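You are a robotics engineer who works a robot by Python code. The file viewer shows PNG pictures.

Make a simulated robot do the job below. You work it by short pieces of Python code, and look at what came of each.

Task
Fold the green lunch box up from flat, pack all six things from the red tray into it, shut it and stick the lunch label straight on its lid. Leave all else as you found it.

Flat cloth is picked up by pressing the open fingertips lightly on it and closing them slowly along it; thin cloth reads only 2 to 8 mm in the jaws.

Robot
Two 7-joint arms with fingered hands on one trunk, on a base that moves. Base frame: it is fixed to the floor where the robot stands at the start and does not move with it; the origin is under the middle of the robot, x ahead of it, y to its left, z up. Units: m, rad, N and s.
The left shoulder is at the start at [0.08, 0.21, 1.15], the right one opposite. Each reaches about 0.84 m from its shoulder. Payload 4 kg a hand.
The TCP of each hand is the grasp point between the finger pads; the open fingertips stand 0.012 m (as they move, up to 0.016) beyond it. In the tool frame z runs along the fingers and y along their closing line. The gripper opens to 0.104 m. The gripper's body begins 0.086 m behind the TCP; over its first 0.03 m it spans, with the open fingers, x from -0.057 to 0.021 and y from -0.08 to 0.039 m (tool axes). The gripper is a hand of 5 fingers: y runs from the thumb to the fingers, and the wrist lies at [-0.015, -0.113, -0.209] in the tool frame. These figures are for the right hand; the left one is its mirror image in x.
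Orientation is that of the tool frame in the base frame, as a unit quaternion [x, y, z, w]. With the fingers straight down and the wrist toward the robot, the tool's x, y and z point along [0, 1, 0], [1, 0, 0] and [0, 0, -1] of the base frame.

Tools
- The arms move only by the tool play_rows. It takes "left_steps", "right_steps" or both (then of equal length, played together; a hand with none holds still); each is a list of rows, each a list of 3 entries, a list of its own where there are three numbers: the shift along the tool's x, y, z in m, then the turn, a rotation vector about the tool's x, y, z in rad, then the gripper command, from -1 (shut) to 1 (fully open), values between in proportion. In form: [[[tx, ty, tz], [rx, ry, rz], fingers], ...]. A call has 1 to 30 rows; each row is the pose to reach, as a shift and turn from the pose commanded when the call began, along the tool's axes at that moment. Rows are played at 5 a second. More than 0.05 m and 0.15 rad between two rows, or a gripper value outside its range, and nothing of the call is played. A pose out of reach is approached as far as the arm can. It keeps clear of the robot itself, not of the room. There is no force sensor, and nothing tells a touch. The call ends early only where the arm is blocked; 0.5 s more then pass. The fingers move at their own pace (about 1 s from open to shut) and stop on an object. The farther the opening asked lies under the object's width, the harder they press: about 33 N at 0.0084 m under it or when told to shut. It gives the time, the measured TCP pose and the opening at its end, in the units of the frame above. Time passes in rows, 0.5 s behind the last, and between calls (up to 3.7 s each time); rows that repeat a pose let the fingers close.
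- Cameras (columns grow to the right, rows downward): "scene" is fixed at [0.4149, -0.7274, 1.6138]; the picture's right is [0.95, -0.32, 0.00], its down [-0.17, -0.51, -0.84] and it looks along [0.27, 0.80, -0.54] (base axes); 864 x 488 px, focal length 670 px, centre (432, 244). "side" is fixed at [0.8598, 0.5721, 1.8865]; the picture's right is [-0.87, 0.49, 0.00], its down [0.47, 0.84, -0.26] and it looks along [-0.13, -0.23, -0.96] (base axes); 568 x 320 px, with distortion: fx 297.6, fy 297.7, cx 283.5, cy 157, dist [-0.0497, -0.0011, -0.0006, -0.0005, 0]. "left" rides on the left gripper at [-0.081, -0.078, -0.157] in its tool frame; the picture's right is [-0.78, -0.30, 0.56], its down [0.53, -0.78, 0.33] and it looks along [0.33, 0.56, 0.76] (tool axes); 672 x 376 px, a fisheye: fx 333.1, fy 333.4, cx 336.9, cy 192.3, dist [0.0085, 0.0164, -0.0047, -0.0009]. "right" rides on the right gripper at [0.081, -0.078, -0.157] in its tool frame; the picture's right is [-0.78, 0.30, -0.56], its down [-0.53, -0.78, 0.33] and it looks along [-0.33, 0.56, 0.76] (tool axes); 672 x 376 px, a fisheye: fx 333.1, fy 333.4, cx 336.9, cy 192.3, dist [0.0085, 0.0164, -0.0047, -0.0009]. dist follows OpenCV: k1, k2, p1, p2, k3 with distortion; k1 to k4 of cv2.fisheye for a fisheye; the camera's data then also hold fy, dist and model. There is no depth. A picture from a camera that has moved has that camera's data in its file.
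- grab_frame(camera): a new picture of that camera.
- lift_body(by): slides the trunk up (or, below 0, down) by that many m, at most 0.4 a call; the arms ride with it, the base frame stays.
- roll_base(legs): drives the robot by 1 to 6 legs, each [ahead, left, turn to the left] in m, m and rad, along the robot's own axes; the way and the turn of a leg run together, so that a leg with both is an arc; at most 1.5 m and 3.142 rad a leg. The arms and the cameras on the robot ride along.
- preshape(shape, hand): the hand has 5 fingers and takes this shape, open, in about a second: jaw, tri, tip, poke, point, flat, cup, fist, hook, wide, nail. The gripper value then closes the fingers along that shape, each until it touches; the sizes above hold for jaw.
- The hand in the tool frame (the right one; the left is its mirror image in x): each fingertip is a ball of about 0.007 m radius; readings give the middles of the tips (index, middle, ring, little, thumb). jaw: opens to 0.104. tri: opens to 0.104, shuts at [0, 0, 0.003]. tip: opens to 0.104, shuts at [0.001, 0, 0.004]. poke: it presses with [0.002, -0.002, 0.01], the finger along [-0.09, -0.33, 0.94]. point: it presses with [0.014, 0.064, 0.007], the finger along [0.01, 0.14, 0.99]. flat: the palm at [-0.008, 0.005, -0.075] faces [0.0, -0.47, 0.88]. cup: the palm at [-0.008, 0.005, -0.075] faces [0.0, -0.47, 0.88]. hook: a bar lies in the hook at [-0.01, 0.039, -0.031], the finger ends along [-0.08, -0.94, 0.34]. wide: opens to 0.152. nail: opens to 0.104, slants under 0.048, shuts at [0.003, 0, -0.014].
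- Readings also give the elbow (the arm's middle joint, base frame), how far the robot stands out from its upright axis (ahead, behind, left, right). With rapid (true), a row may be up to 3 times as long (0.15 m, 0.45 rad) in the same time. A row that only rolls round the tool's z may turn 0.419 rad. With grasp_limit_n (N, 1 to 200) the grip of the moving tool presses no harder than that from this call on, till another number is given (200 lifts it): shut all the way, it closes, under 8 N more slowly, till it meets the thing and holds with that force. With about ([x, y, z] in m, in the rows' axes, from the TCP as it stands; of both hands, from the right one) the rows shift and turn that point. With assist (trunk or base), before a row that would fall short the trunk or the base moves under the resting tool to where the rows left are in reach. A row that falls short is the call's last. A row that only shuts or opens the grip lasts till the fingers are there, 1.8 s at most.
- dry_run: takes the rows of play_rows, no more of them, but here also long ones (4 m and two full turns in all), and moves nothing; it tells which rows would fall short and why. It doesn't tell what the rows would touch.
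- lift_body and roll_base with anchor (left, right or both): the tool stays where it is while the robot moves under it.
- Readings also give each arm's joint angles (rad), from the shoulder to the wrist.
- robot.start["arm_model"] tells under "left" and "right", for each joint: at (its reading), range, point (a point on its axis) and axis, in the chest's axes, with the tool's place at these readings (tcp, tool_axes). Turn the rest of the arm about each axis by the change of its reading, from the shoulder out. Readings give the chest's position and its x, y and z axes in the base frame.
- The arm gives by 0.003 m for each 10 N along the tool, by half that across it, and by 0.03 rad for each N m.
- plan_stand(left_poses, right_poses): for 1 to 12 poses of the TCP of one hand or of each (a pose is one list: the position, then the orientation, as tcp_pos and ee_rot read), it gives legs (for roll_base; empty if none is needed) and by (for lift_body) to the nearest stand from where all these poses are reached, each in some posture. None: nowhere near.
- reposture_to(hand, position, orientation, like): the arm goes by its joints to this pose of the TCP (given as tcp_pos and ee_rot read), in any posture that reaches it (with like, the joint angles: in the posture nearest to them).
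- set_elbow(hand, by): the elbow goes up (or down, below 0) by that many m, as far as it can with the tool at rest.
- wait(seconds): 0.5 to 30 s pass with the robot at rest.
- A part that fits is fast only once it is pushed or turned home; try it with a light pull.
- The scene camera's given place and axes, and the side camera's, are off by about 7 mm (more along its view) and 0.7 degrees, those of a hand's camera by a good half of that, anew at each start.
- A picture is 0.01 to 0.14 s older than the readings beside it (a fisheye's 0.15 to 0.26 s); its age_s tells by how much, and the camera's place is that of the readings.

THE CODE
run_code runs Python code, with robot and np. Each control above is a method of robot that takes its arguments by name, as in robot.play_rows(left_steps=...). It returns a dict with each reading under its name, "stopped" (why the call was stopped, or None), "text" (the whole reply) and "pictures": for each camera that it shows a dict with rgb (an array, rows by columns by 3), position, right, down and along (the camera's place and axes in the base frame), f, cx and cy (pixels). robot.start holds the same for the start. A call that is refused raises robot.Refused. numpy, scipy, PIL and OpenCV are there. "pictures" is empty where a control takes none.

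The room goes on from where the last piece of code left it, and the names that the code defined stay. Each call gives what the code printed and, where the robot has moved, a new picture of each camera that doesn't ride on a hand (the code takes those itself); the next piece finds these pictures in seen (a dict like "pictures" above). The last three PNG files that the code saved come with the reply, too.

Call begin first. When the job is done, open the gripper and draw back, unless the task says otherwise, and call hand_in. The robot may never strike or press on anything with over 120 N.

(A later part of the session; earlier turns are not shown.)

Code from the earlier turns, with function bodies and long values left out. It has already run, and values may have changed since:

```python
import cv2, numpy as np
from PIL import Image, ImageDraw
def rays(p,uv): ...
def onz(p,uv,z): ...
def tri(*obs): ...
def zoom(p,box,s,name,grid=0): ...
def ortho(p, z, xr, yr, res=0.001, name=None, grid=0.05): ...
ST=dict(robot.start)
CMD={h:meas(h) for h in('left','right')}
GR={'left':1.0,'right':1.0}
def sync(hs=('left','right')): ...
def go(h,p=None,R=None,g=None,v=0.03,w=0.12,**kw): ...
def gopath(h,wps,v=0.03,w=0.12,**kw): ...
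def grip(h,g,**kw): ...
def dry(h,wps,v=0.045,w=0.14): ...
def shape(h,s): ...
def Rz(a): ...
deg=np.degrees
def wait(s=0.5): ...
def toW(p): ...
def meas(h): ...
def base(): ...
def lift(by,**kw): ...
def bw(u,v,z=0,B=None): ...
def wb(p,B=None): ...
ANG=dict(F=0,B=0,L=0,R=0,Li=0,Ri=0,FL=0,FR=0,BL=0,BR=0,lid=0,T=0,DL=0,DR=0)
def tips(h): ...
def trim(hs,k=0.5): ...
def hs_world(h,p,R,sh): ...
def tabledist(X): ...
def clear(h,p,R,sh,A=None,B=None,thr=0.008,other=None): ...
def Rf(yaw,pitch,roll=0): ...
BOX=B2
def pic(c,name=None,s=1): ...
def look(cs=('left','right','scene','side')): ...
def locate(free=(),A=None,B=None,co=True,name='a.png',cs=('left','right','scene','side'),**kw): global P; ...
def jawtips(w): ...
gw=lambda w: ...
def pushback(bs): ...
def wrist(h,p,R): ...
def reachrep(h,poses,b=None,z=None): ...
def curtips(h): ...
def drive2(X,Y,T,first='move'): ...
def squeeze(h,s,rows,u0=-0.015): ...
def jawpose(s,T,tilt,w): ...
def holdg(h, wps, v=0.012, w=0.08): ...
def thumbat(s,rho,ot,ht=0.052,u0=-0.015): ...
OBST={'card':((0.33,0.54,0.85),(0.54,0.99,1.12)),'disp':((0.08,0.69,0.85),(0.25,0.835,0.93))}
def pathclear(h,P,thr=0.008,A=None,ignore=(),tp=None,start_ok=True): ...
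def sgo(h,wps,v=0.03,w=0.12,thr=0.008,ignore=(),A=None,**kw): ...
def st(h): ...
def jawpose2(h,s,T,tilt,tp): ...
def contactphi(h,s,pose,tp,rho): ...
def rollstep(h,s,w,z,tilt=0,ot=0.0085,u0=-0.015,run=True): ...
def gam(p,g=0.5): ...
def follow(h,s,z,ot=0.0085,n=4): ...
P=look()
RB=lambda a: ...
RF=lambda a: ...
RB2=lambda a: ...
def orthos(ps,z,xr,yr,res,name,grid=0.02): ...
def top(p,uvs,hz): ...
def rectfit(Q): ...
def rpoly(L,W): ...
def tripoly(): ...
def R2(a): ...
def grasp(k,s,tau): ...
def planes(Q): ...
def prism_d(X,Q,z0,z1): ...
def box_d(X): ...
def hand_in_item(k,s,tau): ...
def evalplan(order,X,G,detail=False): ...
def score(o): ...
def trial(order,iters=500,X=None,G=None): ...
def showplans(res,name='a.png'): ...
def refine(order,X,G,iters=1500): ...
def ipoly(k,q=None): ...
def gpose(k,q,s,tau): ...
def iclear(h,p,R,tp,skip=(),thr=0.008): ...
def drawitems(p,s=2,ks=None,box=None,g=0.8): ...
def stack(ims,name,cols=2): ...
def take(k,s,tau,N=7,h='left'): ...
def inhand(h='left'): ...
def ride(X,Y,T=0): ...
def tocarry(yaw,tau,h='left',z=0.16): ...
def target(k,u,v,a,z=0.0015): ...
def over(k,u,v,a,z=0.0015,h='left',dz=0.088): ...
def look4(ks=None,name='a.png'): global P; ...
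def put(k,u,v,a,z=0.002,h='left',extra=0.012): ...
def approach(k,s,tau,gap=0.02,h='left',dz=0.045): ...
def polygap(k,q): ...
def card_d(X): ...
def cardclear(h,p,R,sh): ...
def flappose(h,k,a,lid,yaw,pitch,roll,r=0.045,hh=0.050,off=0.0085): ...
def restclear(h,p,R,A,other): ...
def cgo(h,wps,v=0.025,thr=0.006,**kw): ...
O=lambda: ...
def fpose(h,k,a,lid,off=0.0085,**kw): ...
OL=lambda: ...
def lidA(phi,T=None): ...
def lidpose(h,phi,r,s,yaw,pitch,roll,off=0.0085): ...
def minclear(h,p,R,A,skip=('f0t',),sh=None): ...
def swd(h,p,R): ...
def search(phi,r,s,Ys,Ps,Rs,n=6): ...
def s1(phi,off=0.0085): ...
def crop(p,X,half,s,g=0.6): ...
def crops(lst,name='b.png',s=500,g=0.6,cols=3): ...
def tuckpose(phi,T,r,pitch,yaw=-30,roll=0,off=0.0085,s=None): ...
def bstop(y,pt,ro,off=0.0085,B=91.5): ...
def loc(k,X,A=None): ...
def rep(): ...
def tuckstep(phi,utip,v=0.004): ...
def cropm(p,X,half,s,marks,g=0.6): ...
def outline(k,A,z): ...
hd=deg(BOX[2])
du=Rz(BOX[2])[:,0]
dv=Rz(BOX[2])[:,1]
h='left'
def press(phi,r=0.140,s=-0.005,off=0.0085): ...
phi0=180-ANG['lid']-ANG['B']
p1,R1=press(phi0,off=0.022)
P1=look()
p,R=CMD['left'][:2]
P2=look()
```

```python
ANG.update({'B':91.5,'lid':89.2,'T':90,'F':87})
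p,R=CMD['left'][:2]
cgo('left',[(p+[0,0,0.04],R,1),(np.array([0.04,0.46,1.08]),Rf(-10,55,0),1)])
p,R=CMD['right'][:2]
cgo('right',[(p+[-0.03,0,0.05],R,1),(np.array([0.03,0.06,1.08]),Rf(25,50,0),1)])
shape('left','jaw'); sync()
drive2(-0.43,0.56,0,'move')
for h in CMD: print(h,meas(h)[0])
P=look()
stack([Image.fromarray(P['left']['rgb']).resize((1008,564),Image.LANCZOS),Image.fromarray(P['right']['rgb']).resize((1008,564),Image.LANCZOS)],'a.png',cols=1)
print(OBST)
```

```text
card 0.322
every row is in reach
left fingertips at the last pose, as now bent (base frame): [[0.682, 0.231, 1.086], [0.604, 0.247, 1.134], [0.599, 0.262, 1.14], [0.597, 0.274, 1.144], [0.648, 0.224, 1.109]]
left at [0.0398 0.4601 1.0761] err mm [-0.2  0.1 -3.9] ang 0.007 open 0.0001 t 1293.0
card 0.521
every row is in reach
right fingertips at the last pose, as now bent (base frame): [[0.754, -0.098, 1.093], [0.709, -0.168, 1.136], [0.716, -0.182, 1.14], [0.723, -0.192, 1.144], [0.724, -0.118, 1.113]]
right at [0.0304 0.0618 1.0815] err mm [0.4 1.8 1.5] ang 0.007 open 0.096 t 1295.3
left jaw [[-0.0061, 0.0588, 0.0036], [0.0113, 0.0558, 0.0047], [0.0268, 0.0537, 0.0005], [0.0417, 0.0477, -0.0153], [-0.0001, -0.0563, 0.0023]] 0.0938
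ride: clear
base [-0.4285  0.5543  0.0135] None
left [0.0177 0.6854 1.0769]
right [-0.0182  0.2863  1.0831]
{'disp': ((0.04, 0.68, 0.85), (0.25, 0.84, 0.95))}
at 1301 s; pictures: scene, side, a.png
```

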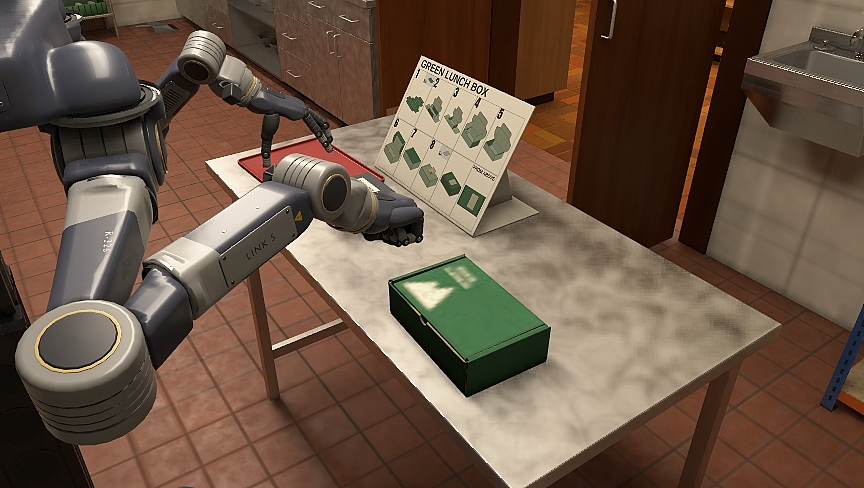

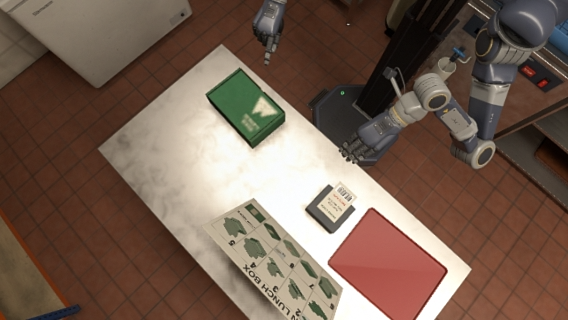

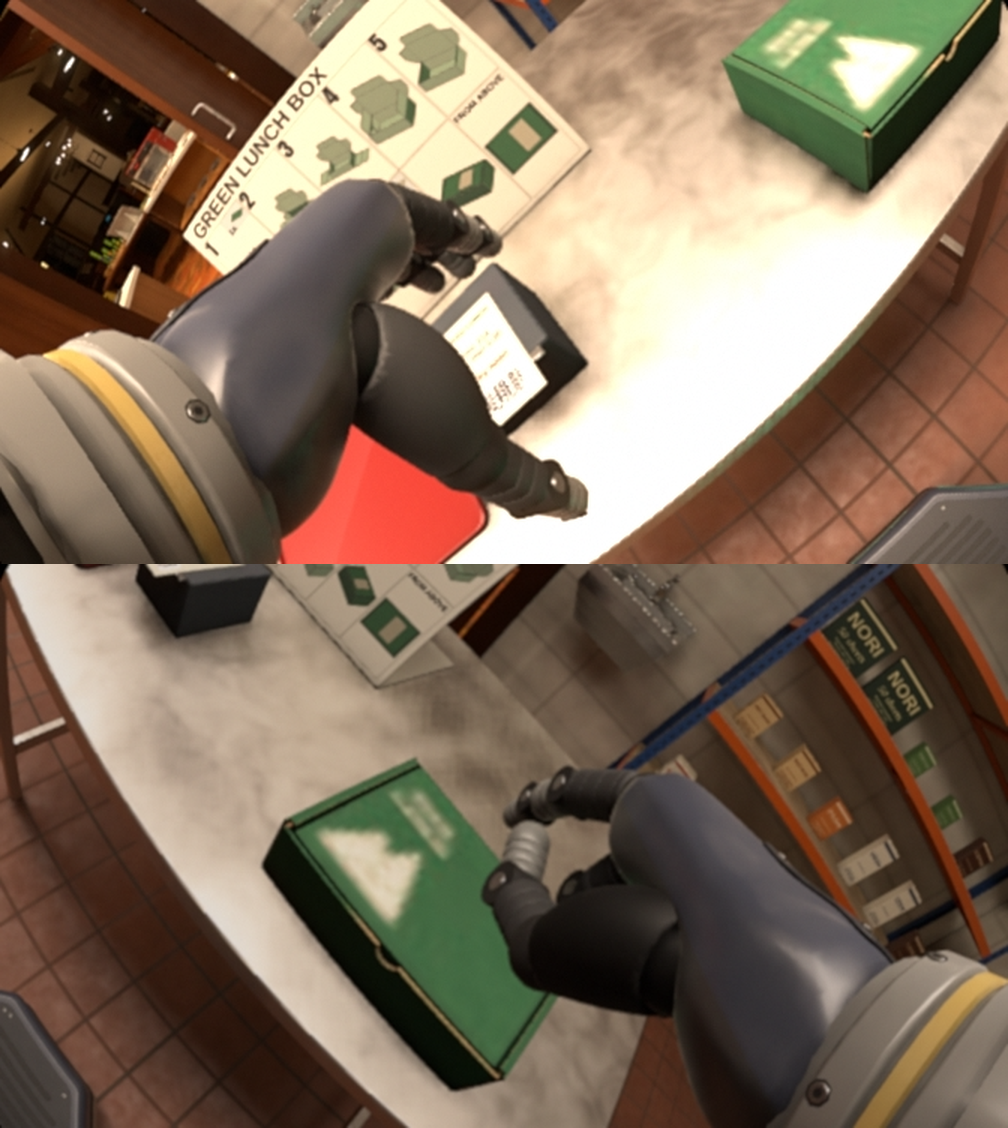

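```python
P=look()
REL={}
for h in CMD:
    p,R=meas(h); c=P[h]; REL[h]={k:(R.T@(np.array(c[k])-p) if k=='position' else R.T@np.array(c[k])) for k in ('position','right','down','along')}; REL[h]['proto']=c
def vcam(h,p,R):
    c=dict(REL[h]['proto']); c['position']=p+R@REL[h]['position']
    for k in ('right','down','along'): c[k]=R@REL[h][k]
    return c
def aim(h,X,px,dist,R):
    c=vcam(h,np.zeros(3),R); d=rays(c,np.array([px],float))[0]; d=d/np.linalg.norm(d); return np.array(X)-dist*d-c['position'],d
def obstd(h,p,R):
    S,N=hs_world(h,p,R,curtips(h)); lo,hi=OBST['disp']; d=np.maximum(np.array(lo)-S[:,:3],S[:,:3]-np.array(hi))
    return round(float((np.linalg.norm(np.maximum(d,0),axis=1)-S[:,3]).min()),3), round(float((tabledist(S[:,:3])-S[:,3]).min()),3), cardclear(h,p,R,curtips(h))[0]
b=base(); zc=ST['chest position'][2]
LX=np.array([0.135,0.765,0.93])
for h,px,oris in (('left',(490,160),((0,62,0),(20,62,0),(0,45,0),(30,45,0),(0,62,-20))),('right',(190,160),((0,62,0),(0,40,0),(20,30,0),(30,20,20),(20,15,-20),(40,25,0)))):
    for o in oris:
        R=Rf(*o); p,d=aim(h,LX,px,0.21,R); print(h,o,p.round(3),'view',d.round(2),'clear',obstd(h,p,R),'sw',round(swd(h,p,R),2), (wrist(h,p,R)-[b[0],b[1],0]).round(2))
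```

```text
left (0, 62, 0) [0.129 0.864 0.956] view [ 0.43 -0.09 -0.9 ] clear (0.011, 0.093, 0.156) sw 0.4 [0.44 0.32 1.16]
left (20, 62, 0) [0.096 0.856 0.956] view [ 0.43  0.06 -0.9 ] clear (-0.003, 0.093, 0.186) sw 0.37 [0.41 0.28 1.16]
left (0, 45, 0) [0.122 0.864 0.953] view [ 0.67 -0.09 -0.74] clear (0.015, 0.076, 0.171) sw 0.37 [0.38 0.32 1.12]
left (30, 45, 0) [0.074 0.844 0.953] view [ 0.63  0.26 -0.74] clear (0.008, 0.076, 0.216) sw 0.32 [0.35 0.22 1.12]
left (0, 62, -20) [0.099 0.86  0.94 ] view [ 0.46 -0.1  -0.88] clear (-0.005, 0.074, 0.175) sw 0.38 [0.41 0.32 1.15]
right (0, 62, 0) [0.114 0.666 0.958] view [ 0.45  0.07 -0.89] clear (0.0, 0.099, 0.168) sw 0.48 [0.43 0.1  1.17]
right (0, 40, 0) [0.105 0.666 0.948] view [ 0.75  0.07 -0.65] clear (0.014, 0.112, 0.187) sw 0.45 [0.35 0.1  1.1 ]
right (20, 30, 0) [0.138 0.66  0.943] view [ 0.78  0.36 -0.51] clear (0.013, 0.11, 0.172) sw 0.44 [0.38 0.02 1.06]
right (30, 20, 20) [0.141 0.663 0.905] view [ 0.78  0.54 -0.33] clear (-0.007, 0.061, 0.156) sw 0.47 [ 0.38 -0.02  0.98]
right (20, 15, -20) [0.143 0.667 0.967] view [ 0.87  0.39 -0.3 ] clear (0.025, 0.124, 0.198) sw 0.44 [0.36 0.02 1.03]
right (40, 25, 0) [0.173 0.667 0.94 ] view [ 0.64  0.63 -0.44] clear (0.01, 0.106, 0.157) sw 0.47 [ 0.45 -0.04  1.04]
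at 1303 s; pictures: none, as the robot has not moved
```

```python
R=Rf(0,62,0); pl,d=aim('left',LX,(520,160),0.235,R); print(pl,d,obstd('left',pl,R))
cgo('left',[(np.array([pl[0]-0.03,pl[1],1.06]),R,1),(pl,R,1)]); wait(0.6)
LP=[pic('left')]
R=Rf(42,22,0); pr,d=aim('right',LX,(140,150),0.25,R); print(pr,d,obstd('right',pr,R))
wps=[(np.array([0.08,0.48,1.04]),Rf(32,35,0),1),(pr,R,1)]; reachrep('right',wps)
cgo('right',wps); wait(0.6)
LP.append(pic('right')); LP.append(pic('scene')); LP.append(pic('side'))
stack([Image.fromarray(p['rgb']).resize((1344,752),Image.LANCZOS) for p in LP[:2]],'a.png',cols=1)
```

```text
[0.1296 0.8834 0.9808] [ 0.3788 -0.1659 -0.9105] (0.039, 0.118, 0.169)
card 0.169
every row is in reach
left fingertips at the last pose, as now bent (base frame): [[0.646, 0.678, 0.979], [0.642, 0.694, 0.978], [0.637, 0.709, 0.982], [0.631, 0.724, 1.001], [0.531, 0.651, 0.98]]
left at [0.1283 0.8807 0.9796] err mm [-1.3 -2.7 -1.2] ang 0.005 open 0.0943 t 1309.2
[0.1818 0.6228 0.9647] [ 0.5083  0.7445 -0.4328] (0.049, 0.13, 0.167)
right shoulder-wrist 0.29..0.46 wrist ahead 0.35..0.46 left -0.20..-0.10 z 1.05..1.17
card 0.167
every row is in reach
right fingertips at the last pose, as now bent (base frame): [[0.722, 0.479, 1.003], [0.694, 0.39, 1.003], [0.704, 0.377, 1.005], [0.713, 0.369, 1.008], [0.696, 0.446, 1.003]]
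right at [0.1821 0.6213 0.9627] err mm [ 0.2 -1.5 -2. ] ang 0.001 open 0.096 t 1315.5
at 1317 s; pictures: scene, side, a.png
```

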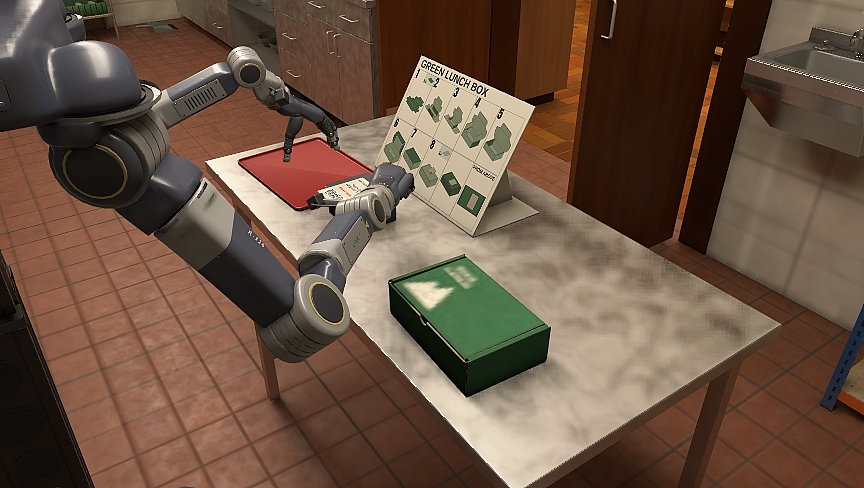

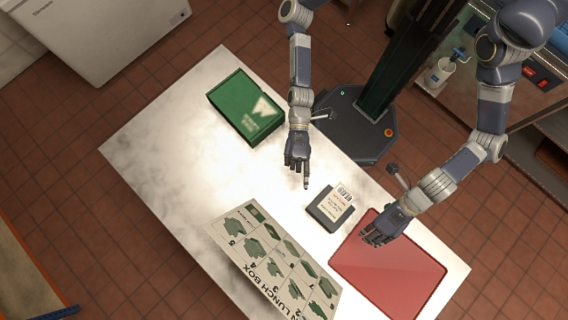

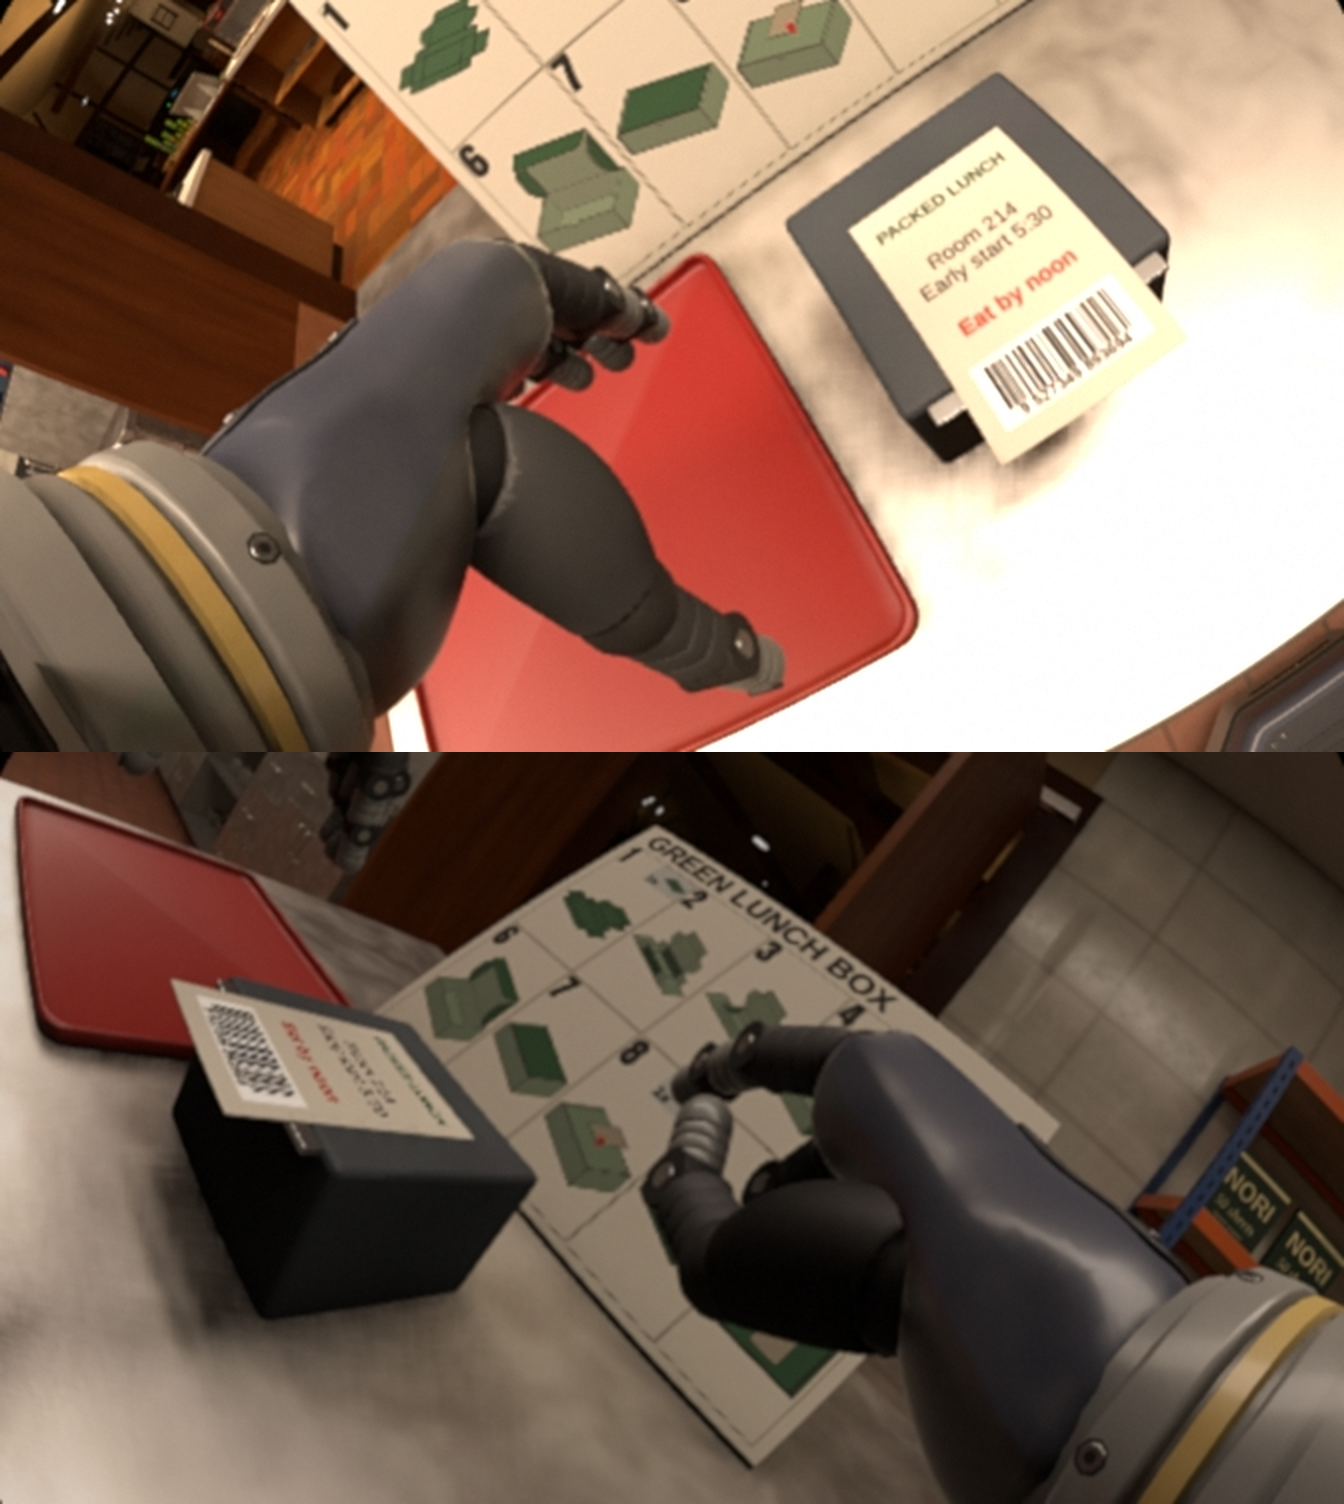

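```python
print('elbow',toW(ST['right_elbow']))
c2=lambda x,y:np.array([[(x+.5)/2-.5,(y+.5)/2-.5]])
Lc=[c2(849,231),c2(997,127),c2(1187,340),c2(1003,465)]
Rc=[c2(385,279),c2(473,386),c2(225,363),c2(172,228)]
LQ=[]
for a,b_ in zip(Lc,Rc):
    X,e=tri((LP[0],a),(LP[1],b_)); LQ.append(X); print(X.round(4),e)
LQ=np.array(LQ); print(rectfit(LQ[:,:2]))
for nm,a,b_ in (('disp FR top',c2(1171,243),c2(325,420)),('disp BR top',c2(1000,72),c2(536,426)),('bar R',c2(1163,266),c2(307,400)),('bar L',c2(932,417),c2(220,232))):
    print(nm,tri((LP[0],a),(LP[1],b_)))
zl=LQ[:,2].mean()
stack([ortho(LP[0],zl,(0.05,0.26),(0.67,0.86),0.0003,grid=0.02),ortho(LP[1],zl,(0.05,0.26),(0.67,0.86),0.0003,grid=0.02)],'b.png')
```

```text
elbow [-0.1905  0.2297  1.0667]
[0.2106 0.8038 0.9279] [0.001, 0.001]
[0.2135 0.7279 0.9271] [0.0003, 0.0003]
[0.1008 0.7271 0.9251] [0.0004, 0.0004]
[0.1    0.8021 0.9265] [0.0, 0.0]
(array([0.1562, 0.7652]), 0.9, 0.1116, 0.0755)
disp FR top (array([0.1319, 0.7079, 0.9223]), [0.0005, 0.0005])
disp BR top (array([0.2389, 0.7069, 0.925 ]), [0.0004, 0.0004])
bar R (array([0.1274, 0.7159, 0.9229]), [0.0004, 0.0004])
bar L (array([0.1272, 0.815 , 0.9239]), [0.0011, 0.0011])
at 1317 s; pictures: b.png
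```

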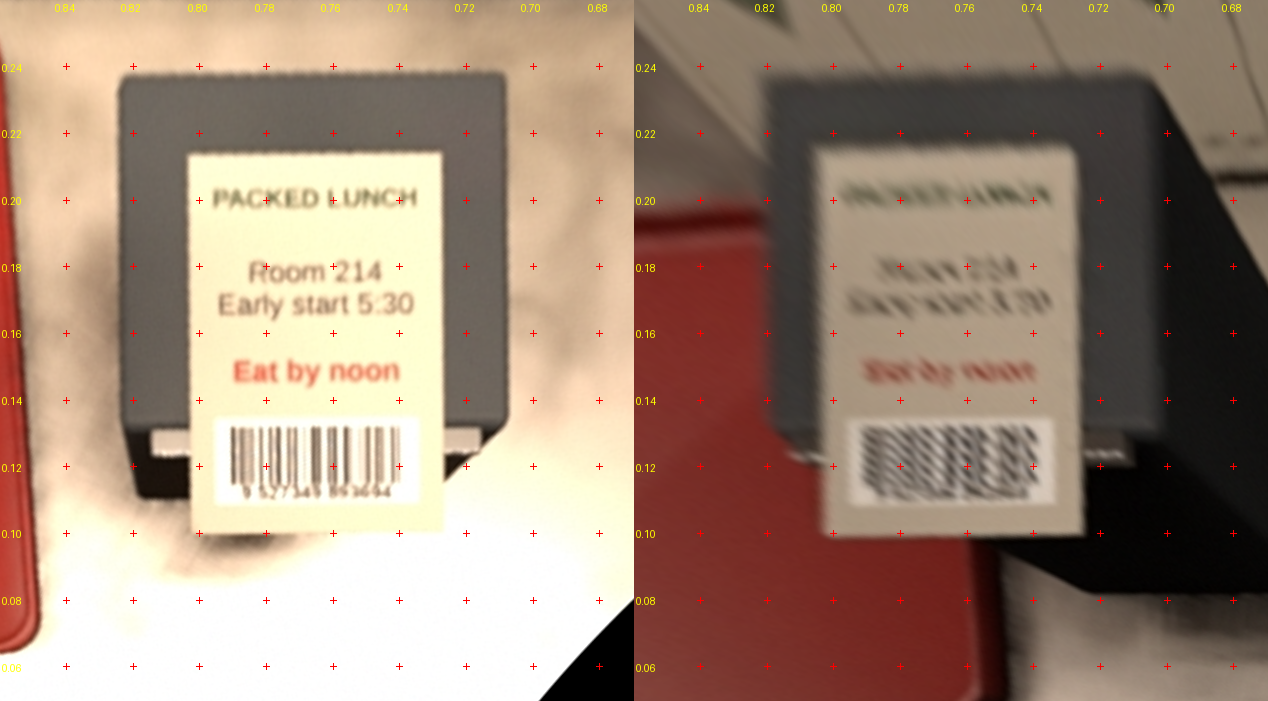

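```python
LAB=np.array([0.157,0.765,0.9263]); 
OBST['disp']=((0.130,0.706,0.85),(0.240,0.824,0.926)); OBST['bar']=((0.123,0.715,0.918),(0.132,0.816,0.926))
def allclear(h,p,R,tp):
    S,N=hs_world(h,p,R,tp); out={}
    ds={'table':tabledist(S[:,:3])}
    for k,(lo,hi) in OBST.items(): d=np.maximum(np.array(lo)-S[:,:3],S[:,:3]-np.array(hi)); ds[k]=np.linalg.norm(np.maximum(d,0),axis=1)
    for k,d in ds.items(): d=d-S[:,3]; out[k]=(round(float(d.min())*1000,1),str(N[d.argmin()]))
    return out
for tau in (5,10,15,20,25,30):
    R=Rf(0,tau-28,0); p=np.array([0.108,0.765,0.9263])
    print(tau,allclear('left',p,R,jawtips(0.024)),allclear('left',p,R,jawtips(0.0))['table'],wrist('left',p,R).round(3))
# placing: label along tool z, far edge on lid
for tau in (15,20,25,30,35):
    R=Rf(hd,tau-28,0); far=bw(0.059,-0.019,0.0745); p=far-0.106*R[:,2]
    print(tau,wb(p).round(3),clear('left',p,R,jawtips(0.0),thr=0.02),'||',clear('left',p,R,jawtips(0.012),thr=0.02))
```

```text
5 {'table': (3.9, 'wrist'), 'disp': (11.9, 'tht'), 'bar': (9.9, 'tht')} (3.9, 'wrist') [-0.11   0.78   0.832]
10 {'table': (15.6, 'wrist'), 'disp': (13.6, 'tht'), 'bar': (11.3, 'tht')} (15.6, 'wrist') [-0.117  0.78   0.851]
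15 {'table': (27.5, 'wrist'), 'disp': (13.4, 'f1t'), 'bar': (10.6, 'f1t')} (27.5, 'wrist') [-0.123  0.78   0.871]
20 {'table': (39.3, 'wrist'), 'disp': (11.8, 'f1t'), 'bar': (9.3, 'f1t')} (39.3, 'wrist') [-0.127  0.78   0.892]
25 {'table': (42.5, 'thp'), 'disp': (10.1, 'f1t'), 'bar': (8.0, 'f1t')} (51.0, 'wrist') [-0.129  0.78   0.912]
30 {'table': (45.3, 'thp'), 'disp': (8.5, 'f1t'), 'bar': (6.7, 'f1t')} (54.2, 'thp') [-0.129  0.78   0.933]
15 [-0.043 -0.019  0.102] F:thp 3 | lid:thp 3 | T:thp 4 || F:thp -1 | lid:thp -2 | T:thp 0
20 [-0.041 -0.019  0.111] F:thp 16 | lid:thp 14 | T:thp 16 || F:thp 11 | lid:thp 9 | T:thp 11
25 [-0.037 -0.019  0.119]  || 
30 [-0.033 -0.019  0.128]  || 
35 [-0.028 -0.019  0.135]  ||
at 1317 s; pictures: none, as the robot has not moved
```

```python
p,R=CMD['left'][:2]
cgo('left',[(np.array([0.10,0.88,1.06]),R,1),(np.array([0.08,0.80,1.12]),Rf(0,40,0),1)])
p,R=CMD['right'][:2]
cgo('right',[(np.array([0.13,0.52,1.05]),Rf(38,28,0),1),(np.array([0.10,0.42,1.16]),Rf(30,35,0),1)])
drive2(-0.56,0.555,0,'move'); 
for h in CMD: print(h,meas(h)[0],toW(ST[h+'_elbow']))
lift(-0.12); b=base(); zc=ST['chest position'][2]
RL=Rf(0.3,-16,0)
wps=[(np.array([0.03,0.765,1.0]),Rf(0,10,0),1),(np.array([0.05,0.765,0.95]),RL,1),(np.array([0.11,0.765,0.9263]),RL,1)]
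reachrep('left',wps); r=dry('left',wps)
for h in CMD: print(h,meas(h)[0],toW(ST[h+'_elbow']),ST[h+'_joint angles'])
```

```text
card 0.18
every row is in reach
left fingertips at the last pose, as now bent (base frame): [[0.618, 0.582, 1.14], [0.614, 0.599, 1.139], [0.608, 0.614, 1.143], [0.595, 0.627, 1.16], [0.511, 0.558, 1.097]]
left at [0.0809 0.7969 1.1215] err mm [ 0.9 -3.1  1.5] ang 0.006 open 0.0943 t 1321.2
card 0.175
every row is in reach
right fingertips at the last pose, as now bent (base frame): [[0.714, 0.263, 1.186], [0.67, 0.183, 1.206], [0.678, 0.169, 1.209], [0.685, 0.16, 1.213], [0.683, 0.237, 1.196]]
right at [0.098  0.415  1.1589] err mm [-2.  -5.  -1.1] ang 0.008 open 0.096 t 1325.5
ride: clear
base [-0.5572  0.5613 -0.0015] None
left [-0.0473  0.7914  1.124 ] [-0.3863  0.9443  1.0675]
right [-0.0344  0.4089  1.1589] [-0.3882  0.0681  1.2327]
chest [0.0045, 0.1778, 1.177] None
left shoulder-wrist 0.31..0.48 wrist ahead 0.35..0.44 left 0.22..0.22 z 0.86..1.04
every row is in reach
left fingertips at the last pose, as now bent (base frame): [[0.621, 0.55, 0.982], [0.617, 0.567, 0.982], [0.609, 0.581, 0.983], [0.586, 0.591, 0.985], [0.594, 0.549, 0.867]]
left [-0.0477  0.791   1.0034] [-0.3864  0.9415  0.9496] [1.0, 0.735, -1.086, 2.122, 0.358, -1.391, 0.464]
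right [-0.0331  0.4087  1.0405] [-0.3877  0.068   1.1126] [1.192, 1.372, -1.473, 1.981, 1.059, -0.663, 0.415]
at 1331 s; pictures: scene, side
```

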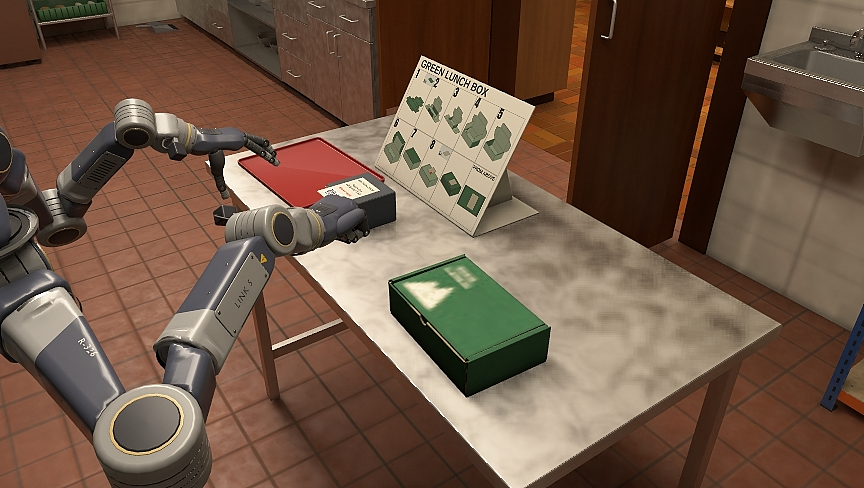

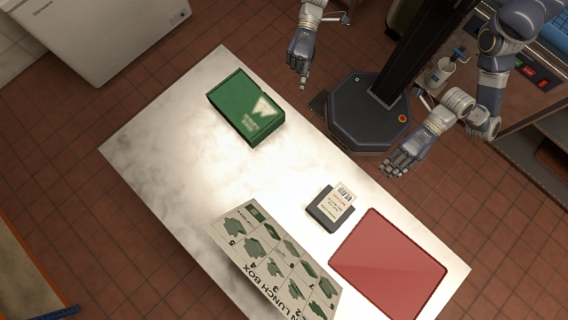

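```python
OBST['label']=((0.100,0.727,0.925),(0.215,0.803,0.928))
h='left'
grip(h,gw(0.03),grasp_limit_n=10); 
g=GR[h]
cgo(h,[(np.array([0.02,0.765,1.0]),Rf(0,10,0),g),(np.array([0.04,0.765,0.96]),RL,g),(np.array([0.072,0.765,0.9265]),RL,g)],thr=0.01); trim(h)
print(ST['left_joint angles'],toW(ST['left_elbow']))
R=Rf(52,18,0); pr,d=aim('right',[0.125,0.765,0.928],(140,150),0.24,R); print(pr,d,obstd('right',pr,R))
wps=[(np.array([0.10,0.50,1.02]),Rf(42,25,0),1),(pr,R,1)]; reachrep('right',wps)
cgo('right',wps); wait(0.6)
print(toW(ST['right_elbow']))
def two(name='a.png',s=2):
    global P
    P=look(); stack([Image.fromarray(P[c]['rgb']).resize((672*s,376*s),Image.LANCZOS) for c in ('left','right')],name,cols=1)
two(); print(tips('left').round(4))
```

```text
left at [-0.0444  0.7914  1.0024] err mm [ 3.3  0.4 -1. ] ang 0.0 open 0.0285 t 1335.9
card 0.248
every row is in reach
left fingertips at the last pose, as now bent (base frame): [[0.578, 0.538, 0.946], [0.573, 0.554, 0.946], [0.566, 0.569, 0.947], [0.55, 0.58, 0.952], [0.566, 0.541, 0.902]]
left at [0.0749 0.7687 0.9243] err mm [ 2.9  3.7 -2.2] ang 0.004 open 0.0285 t 1338.7
[0.586, 0.206, -0.721, 1.271, 0.3, 0.586, -0.19] [-0.4472  0.8073  0.8785]
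[0.1983 0.6398 0.9547] [ 0.3886  0.8436 -0.3707] (0.068, 0.118, 0.15)
right shoulder-wrist 0.43..0.58 wrist ahead 0.51..0.63 left -0.22..-0.11 z 1.03..1.12
card 0.15
every row is in reach
right fingertips at the last pose, as now bent (base frame): [[0.727, 0.502, 0.996], [0.715, 0.41, 0.989], [0.727, 0.399, 0.991], [0.737, 0.392, 0.994], [0.708, 0.466, 0.993]]
right at [0.199  0.6402 0.9525] err mm [ 0.7  0.4 -2.2] ang 0.007 open 0.096 t 1343.4
[-0.2075  0.3512  1.0419]
[[0.0822 0.7582 0.9474]
 [0.0816 0.7744 0.9476]
 [0.0791 0.7901 0.9492]
 [0.0659 0.805  0.9523]
 [0.0712 0.7629 0.9034]]
at 1344 s; pictures: scene, side, a.png
```

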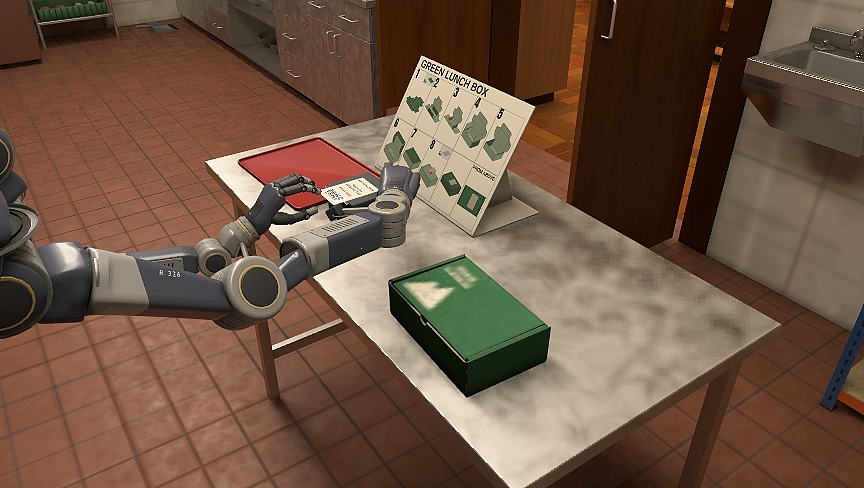

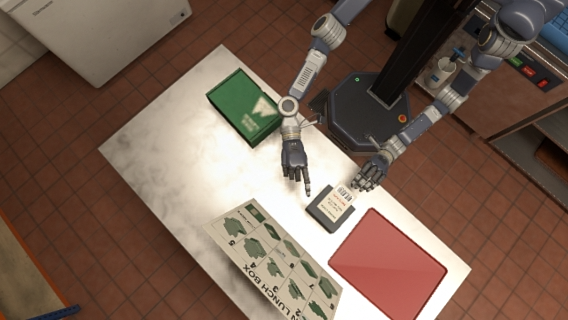

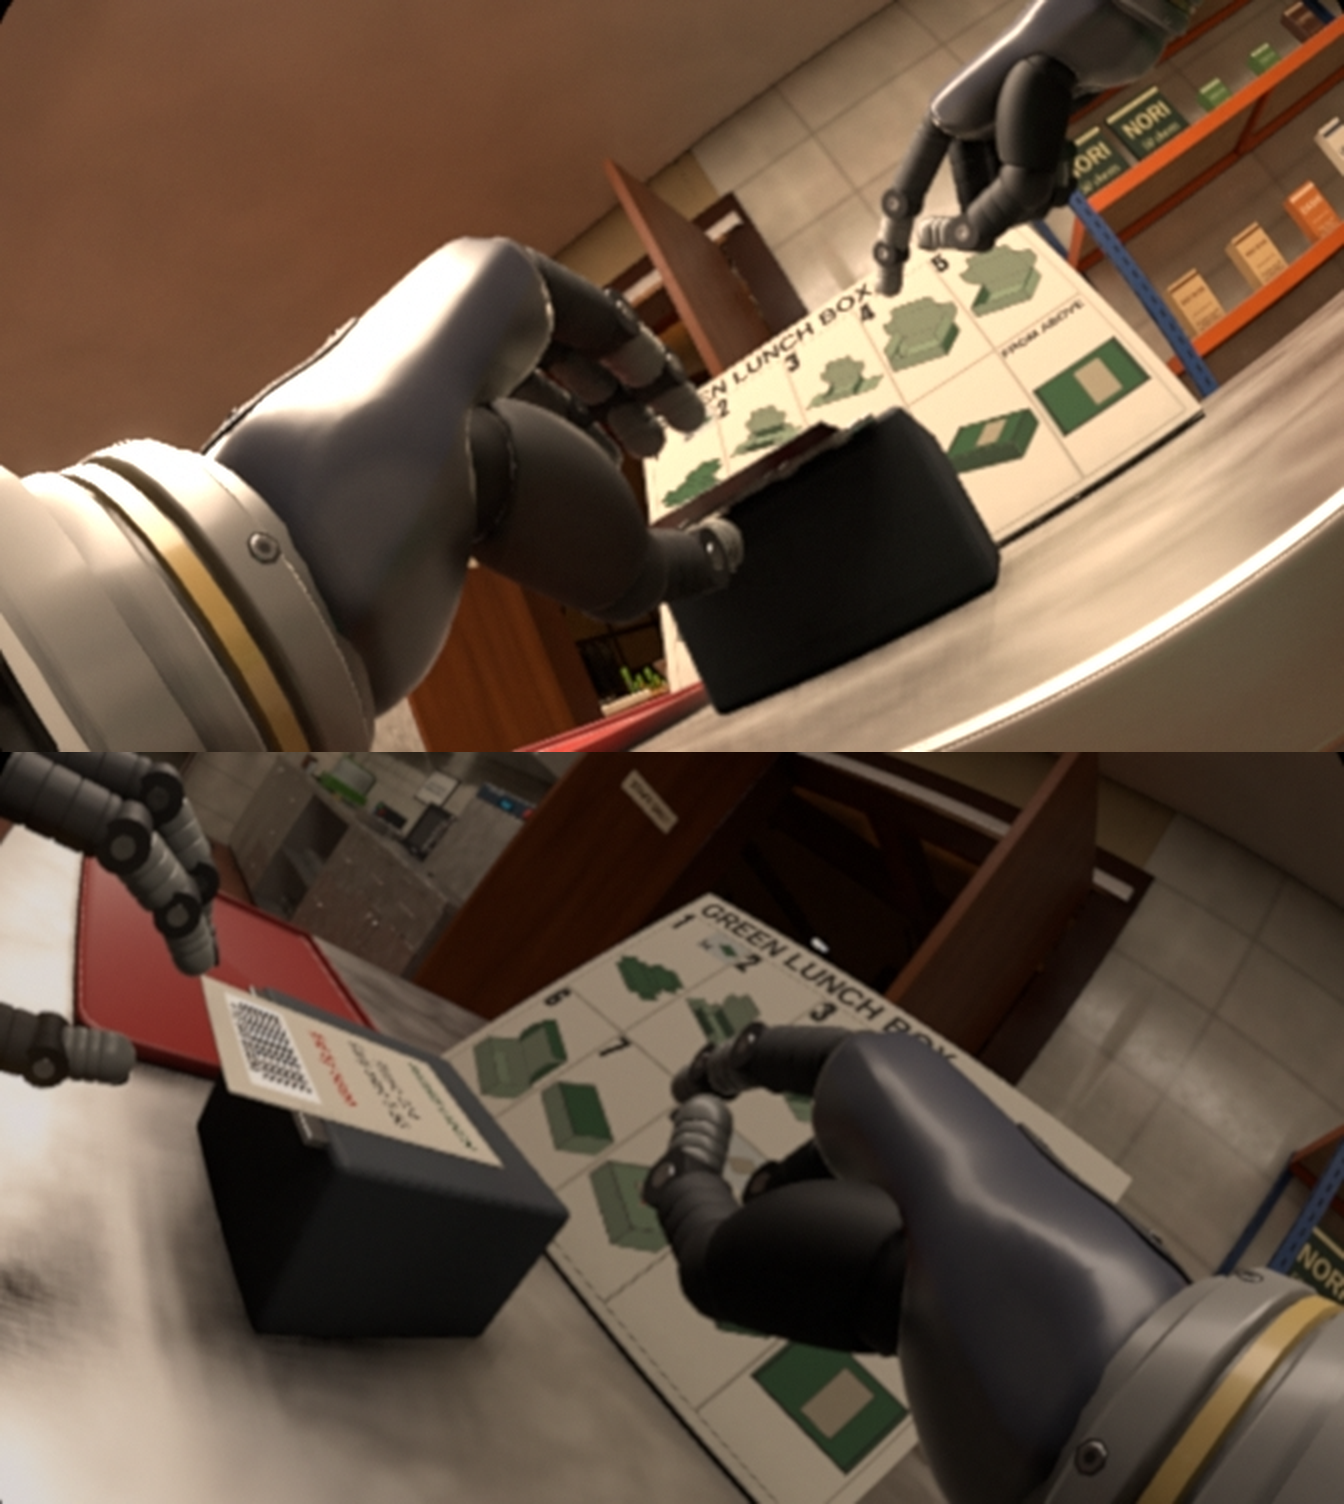

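```python
print(tri((P['left'],c2(826,422)),(P['right'],c2(229,344))))
print(onz(P['right'],np.vstack([c2(229,344),c2(200,226),c2(502,416)]),0.9263).round(4))
im1=zoom(P['left'],(505,160,585,225),10,'b.png'); im2=zoom(P['right'],(370,290,460,375),8,'b.png'); stack([im1,im2],'b.png')
```

```text
(array([0.1001, 0.724 , 0.9266]), [0.0001, 0.0001])
[[0.1003 0.7243 0.9263]
 [0.0997 0.8017 0.9263]
 [0.2152 0.7283 0.9263]]
at 1344 s; pictures: b.png
```

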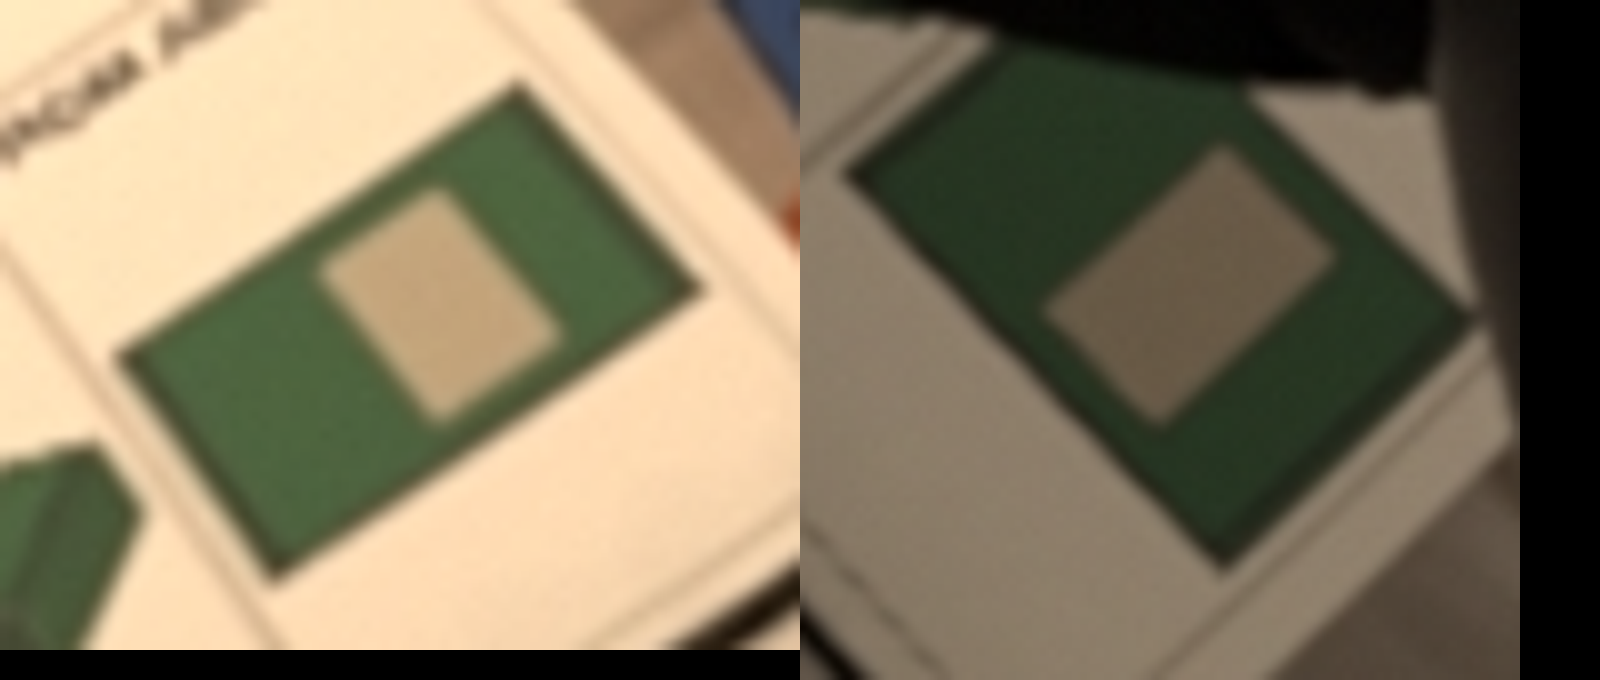

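```python
def nrm(p,zz,x0,y0,s):
    uv=np.array([[(x+.5)/s-.5+x0,(y+.5)/s-.5+y0] for x,y in zz]); d=rays(p,uv); c=d.mean(0); c/=np.linalg.norm(c); e1=np.cross(c,[0,0,1]); e1/=np.linalg.norm(e1); e2=np.cross(c,e1); return np.c_[d@e1/(d@c),d@e2/(d@c)].astype(np.float32)
Hm=cv2.getPerspectiveTransform(nrm(P['left'],[(113,355),(520,78),(708,290),(273,586)],505,160,10),np.float32([[.0815,.1235],[.0815,-.1235],[-.0815,-.1235],[-.0815,.1235]]))
q=cv2.perspectiveTransform(nrm(P['left'],[(316,265),(439,183),(568,337),(438,428)],505,160,10)[None],Hm)[0]; print(q.round(4),q.mean(0))
h='left'
sgo(h,[(np.array([0.108,0.7630,0.9272]),RL,GR[h])],v=0.008,thr=0.003); trim(h)
print(tips('left').round(4)); two()
```

```text
[[ 0.0577  0.0381]
 [ 0.0565 -0.035 ]
 [-0.0589 -0.0361]
 [-0.0597  0.0389]] [-0.0011  0.0015]
left at [0.111  0.7609 0.9269] err mm [ 3.  -2.1 -0.3] ang 0.007 open 0.0285 t 1345.4
[[0.1198 0.7579 0.948 ]
 [0.1191 0.7741 0.9483]
 [0.1165 0.7898 0.9499]
 [0.1033 0.8046 0.9532]
 [0.1086 0.7627 0.9041]]
at 1347 s; pictures: scene, side, a.png
```

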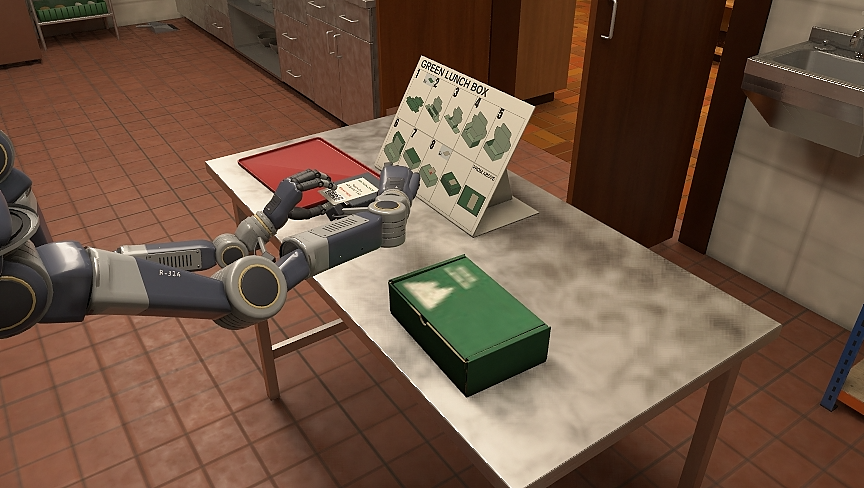

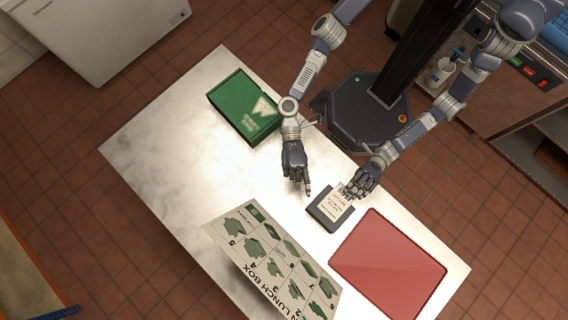

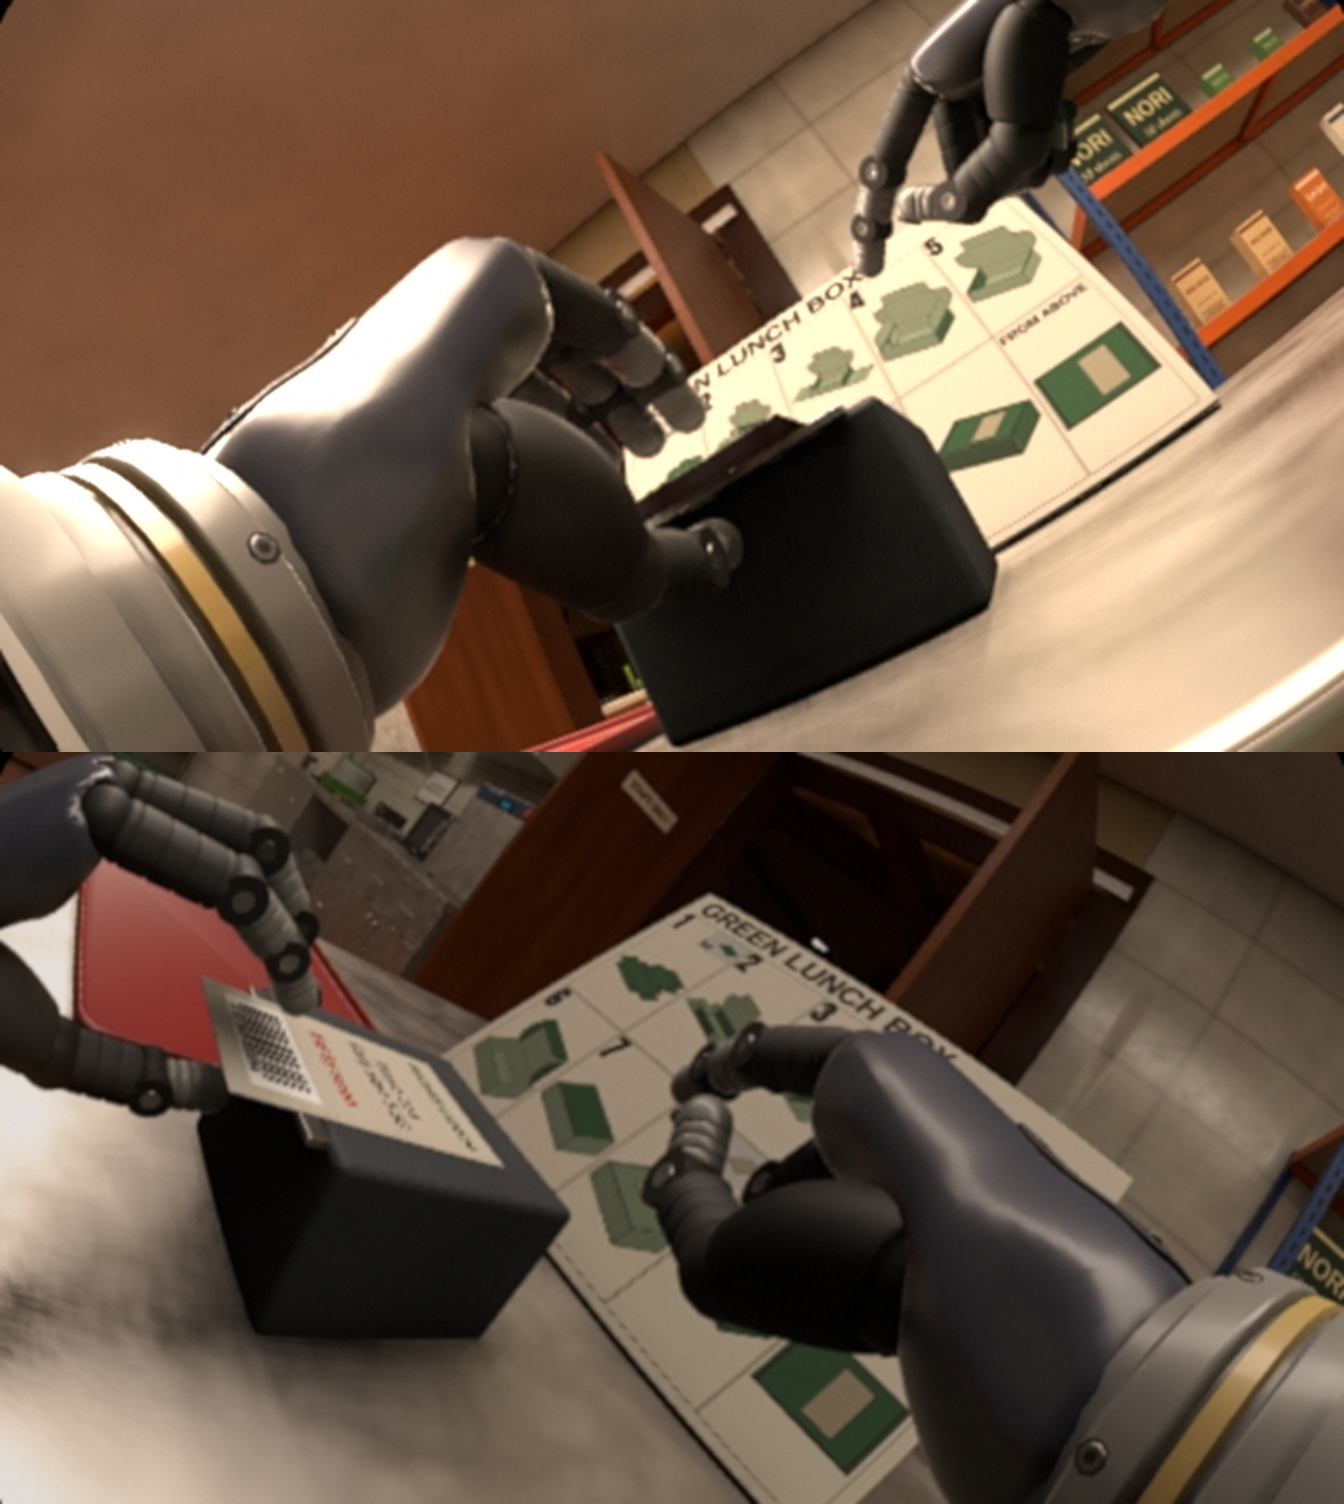

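```python
Pc=P
im1=zoom(P['left'],(510,152,590,222),10,'c.png')
h='left'
p,R=CMD[h][:2]; go(h,p+[-0.002,0,0],R,v=0.004)
for w in (0.016,0.008):
    grip(h,gw(w),grasp_limit_n=8)
print(tips('left').round(4))
grip(h,-1,grasp_limit_n=8); wait(0.6)
print(tips('left').round(4), ST['left_opening']); two()
```

```text
left at [0.1081 0.7628 0.9278] err mm [ 2.1 -0.2  0.6] ang 0.005 open 0.0285 t 1347.0
left at [0.1085 0.7623 0.9269] err mm [ 2.5 -0.7 -0.3] ang 0.004 open 0.0162 t 1348.1
left at [0.1084 0.7623 0.9273] err mm [ 2.4 -0.7  0.1] ang 0.007 open 0.0089 t 1349.3
[[0.1127 0.7568 0.9345]
 [0.1151 0.7732 0.9378]
 [0.1117 0.7897 0.9381]
 [0.0988 0.8052 0.9429]
 [0.1092 0.7623 0.9182]]
left at [0.108  0.7621 0.9271] err mm [ 2.  -0.9 -0.1] ang 0.004 open 0.0 t 1351.2
[[0.1114 0.7555 0.9296]
 [0.111  0.7738 0.9295]
 [0.1069 0.7891 0.93  ]
 [0.095  0.8046 0.9313]
 [0.1073 0.7629 0.9178]] 0.0
at 1352 s; pictures: scene, side, c.png, a.png
```

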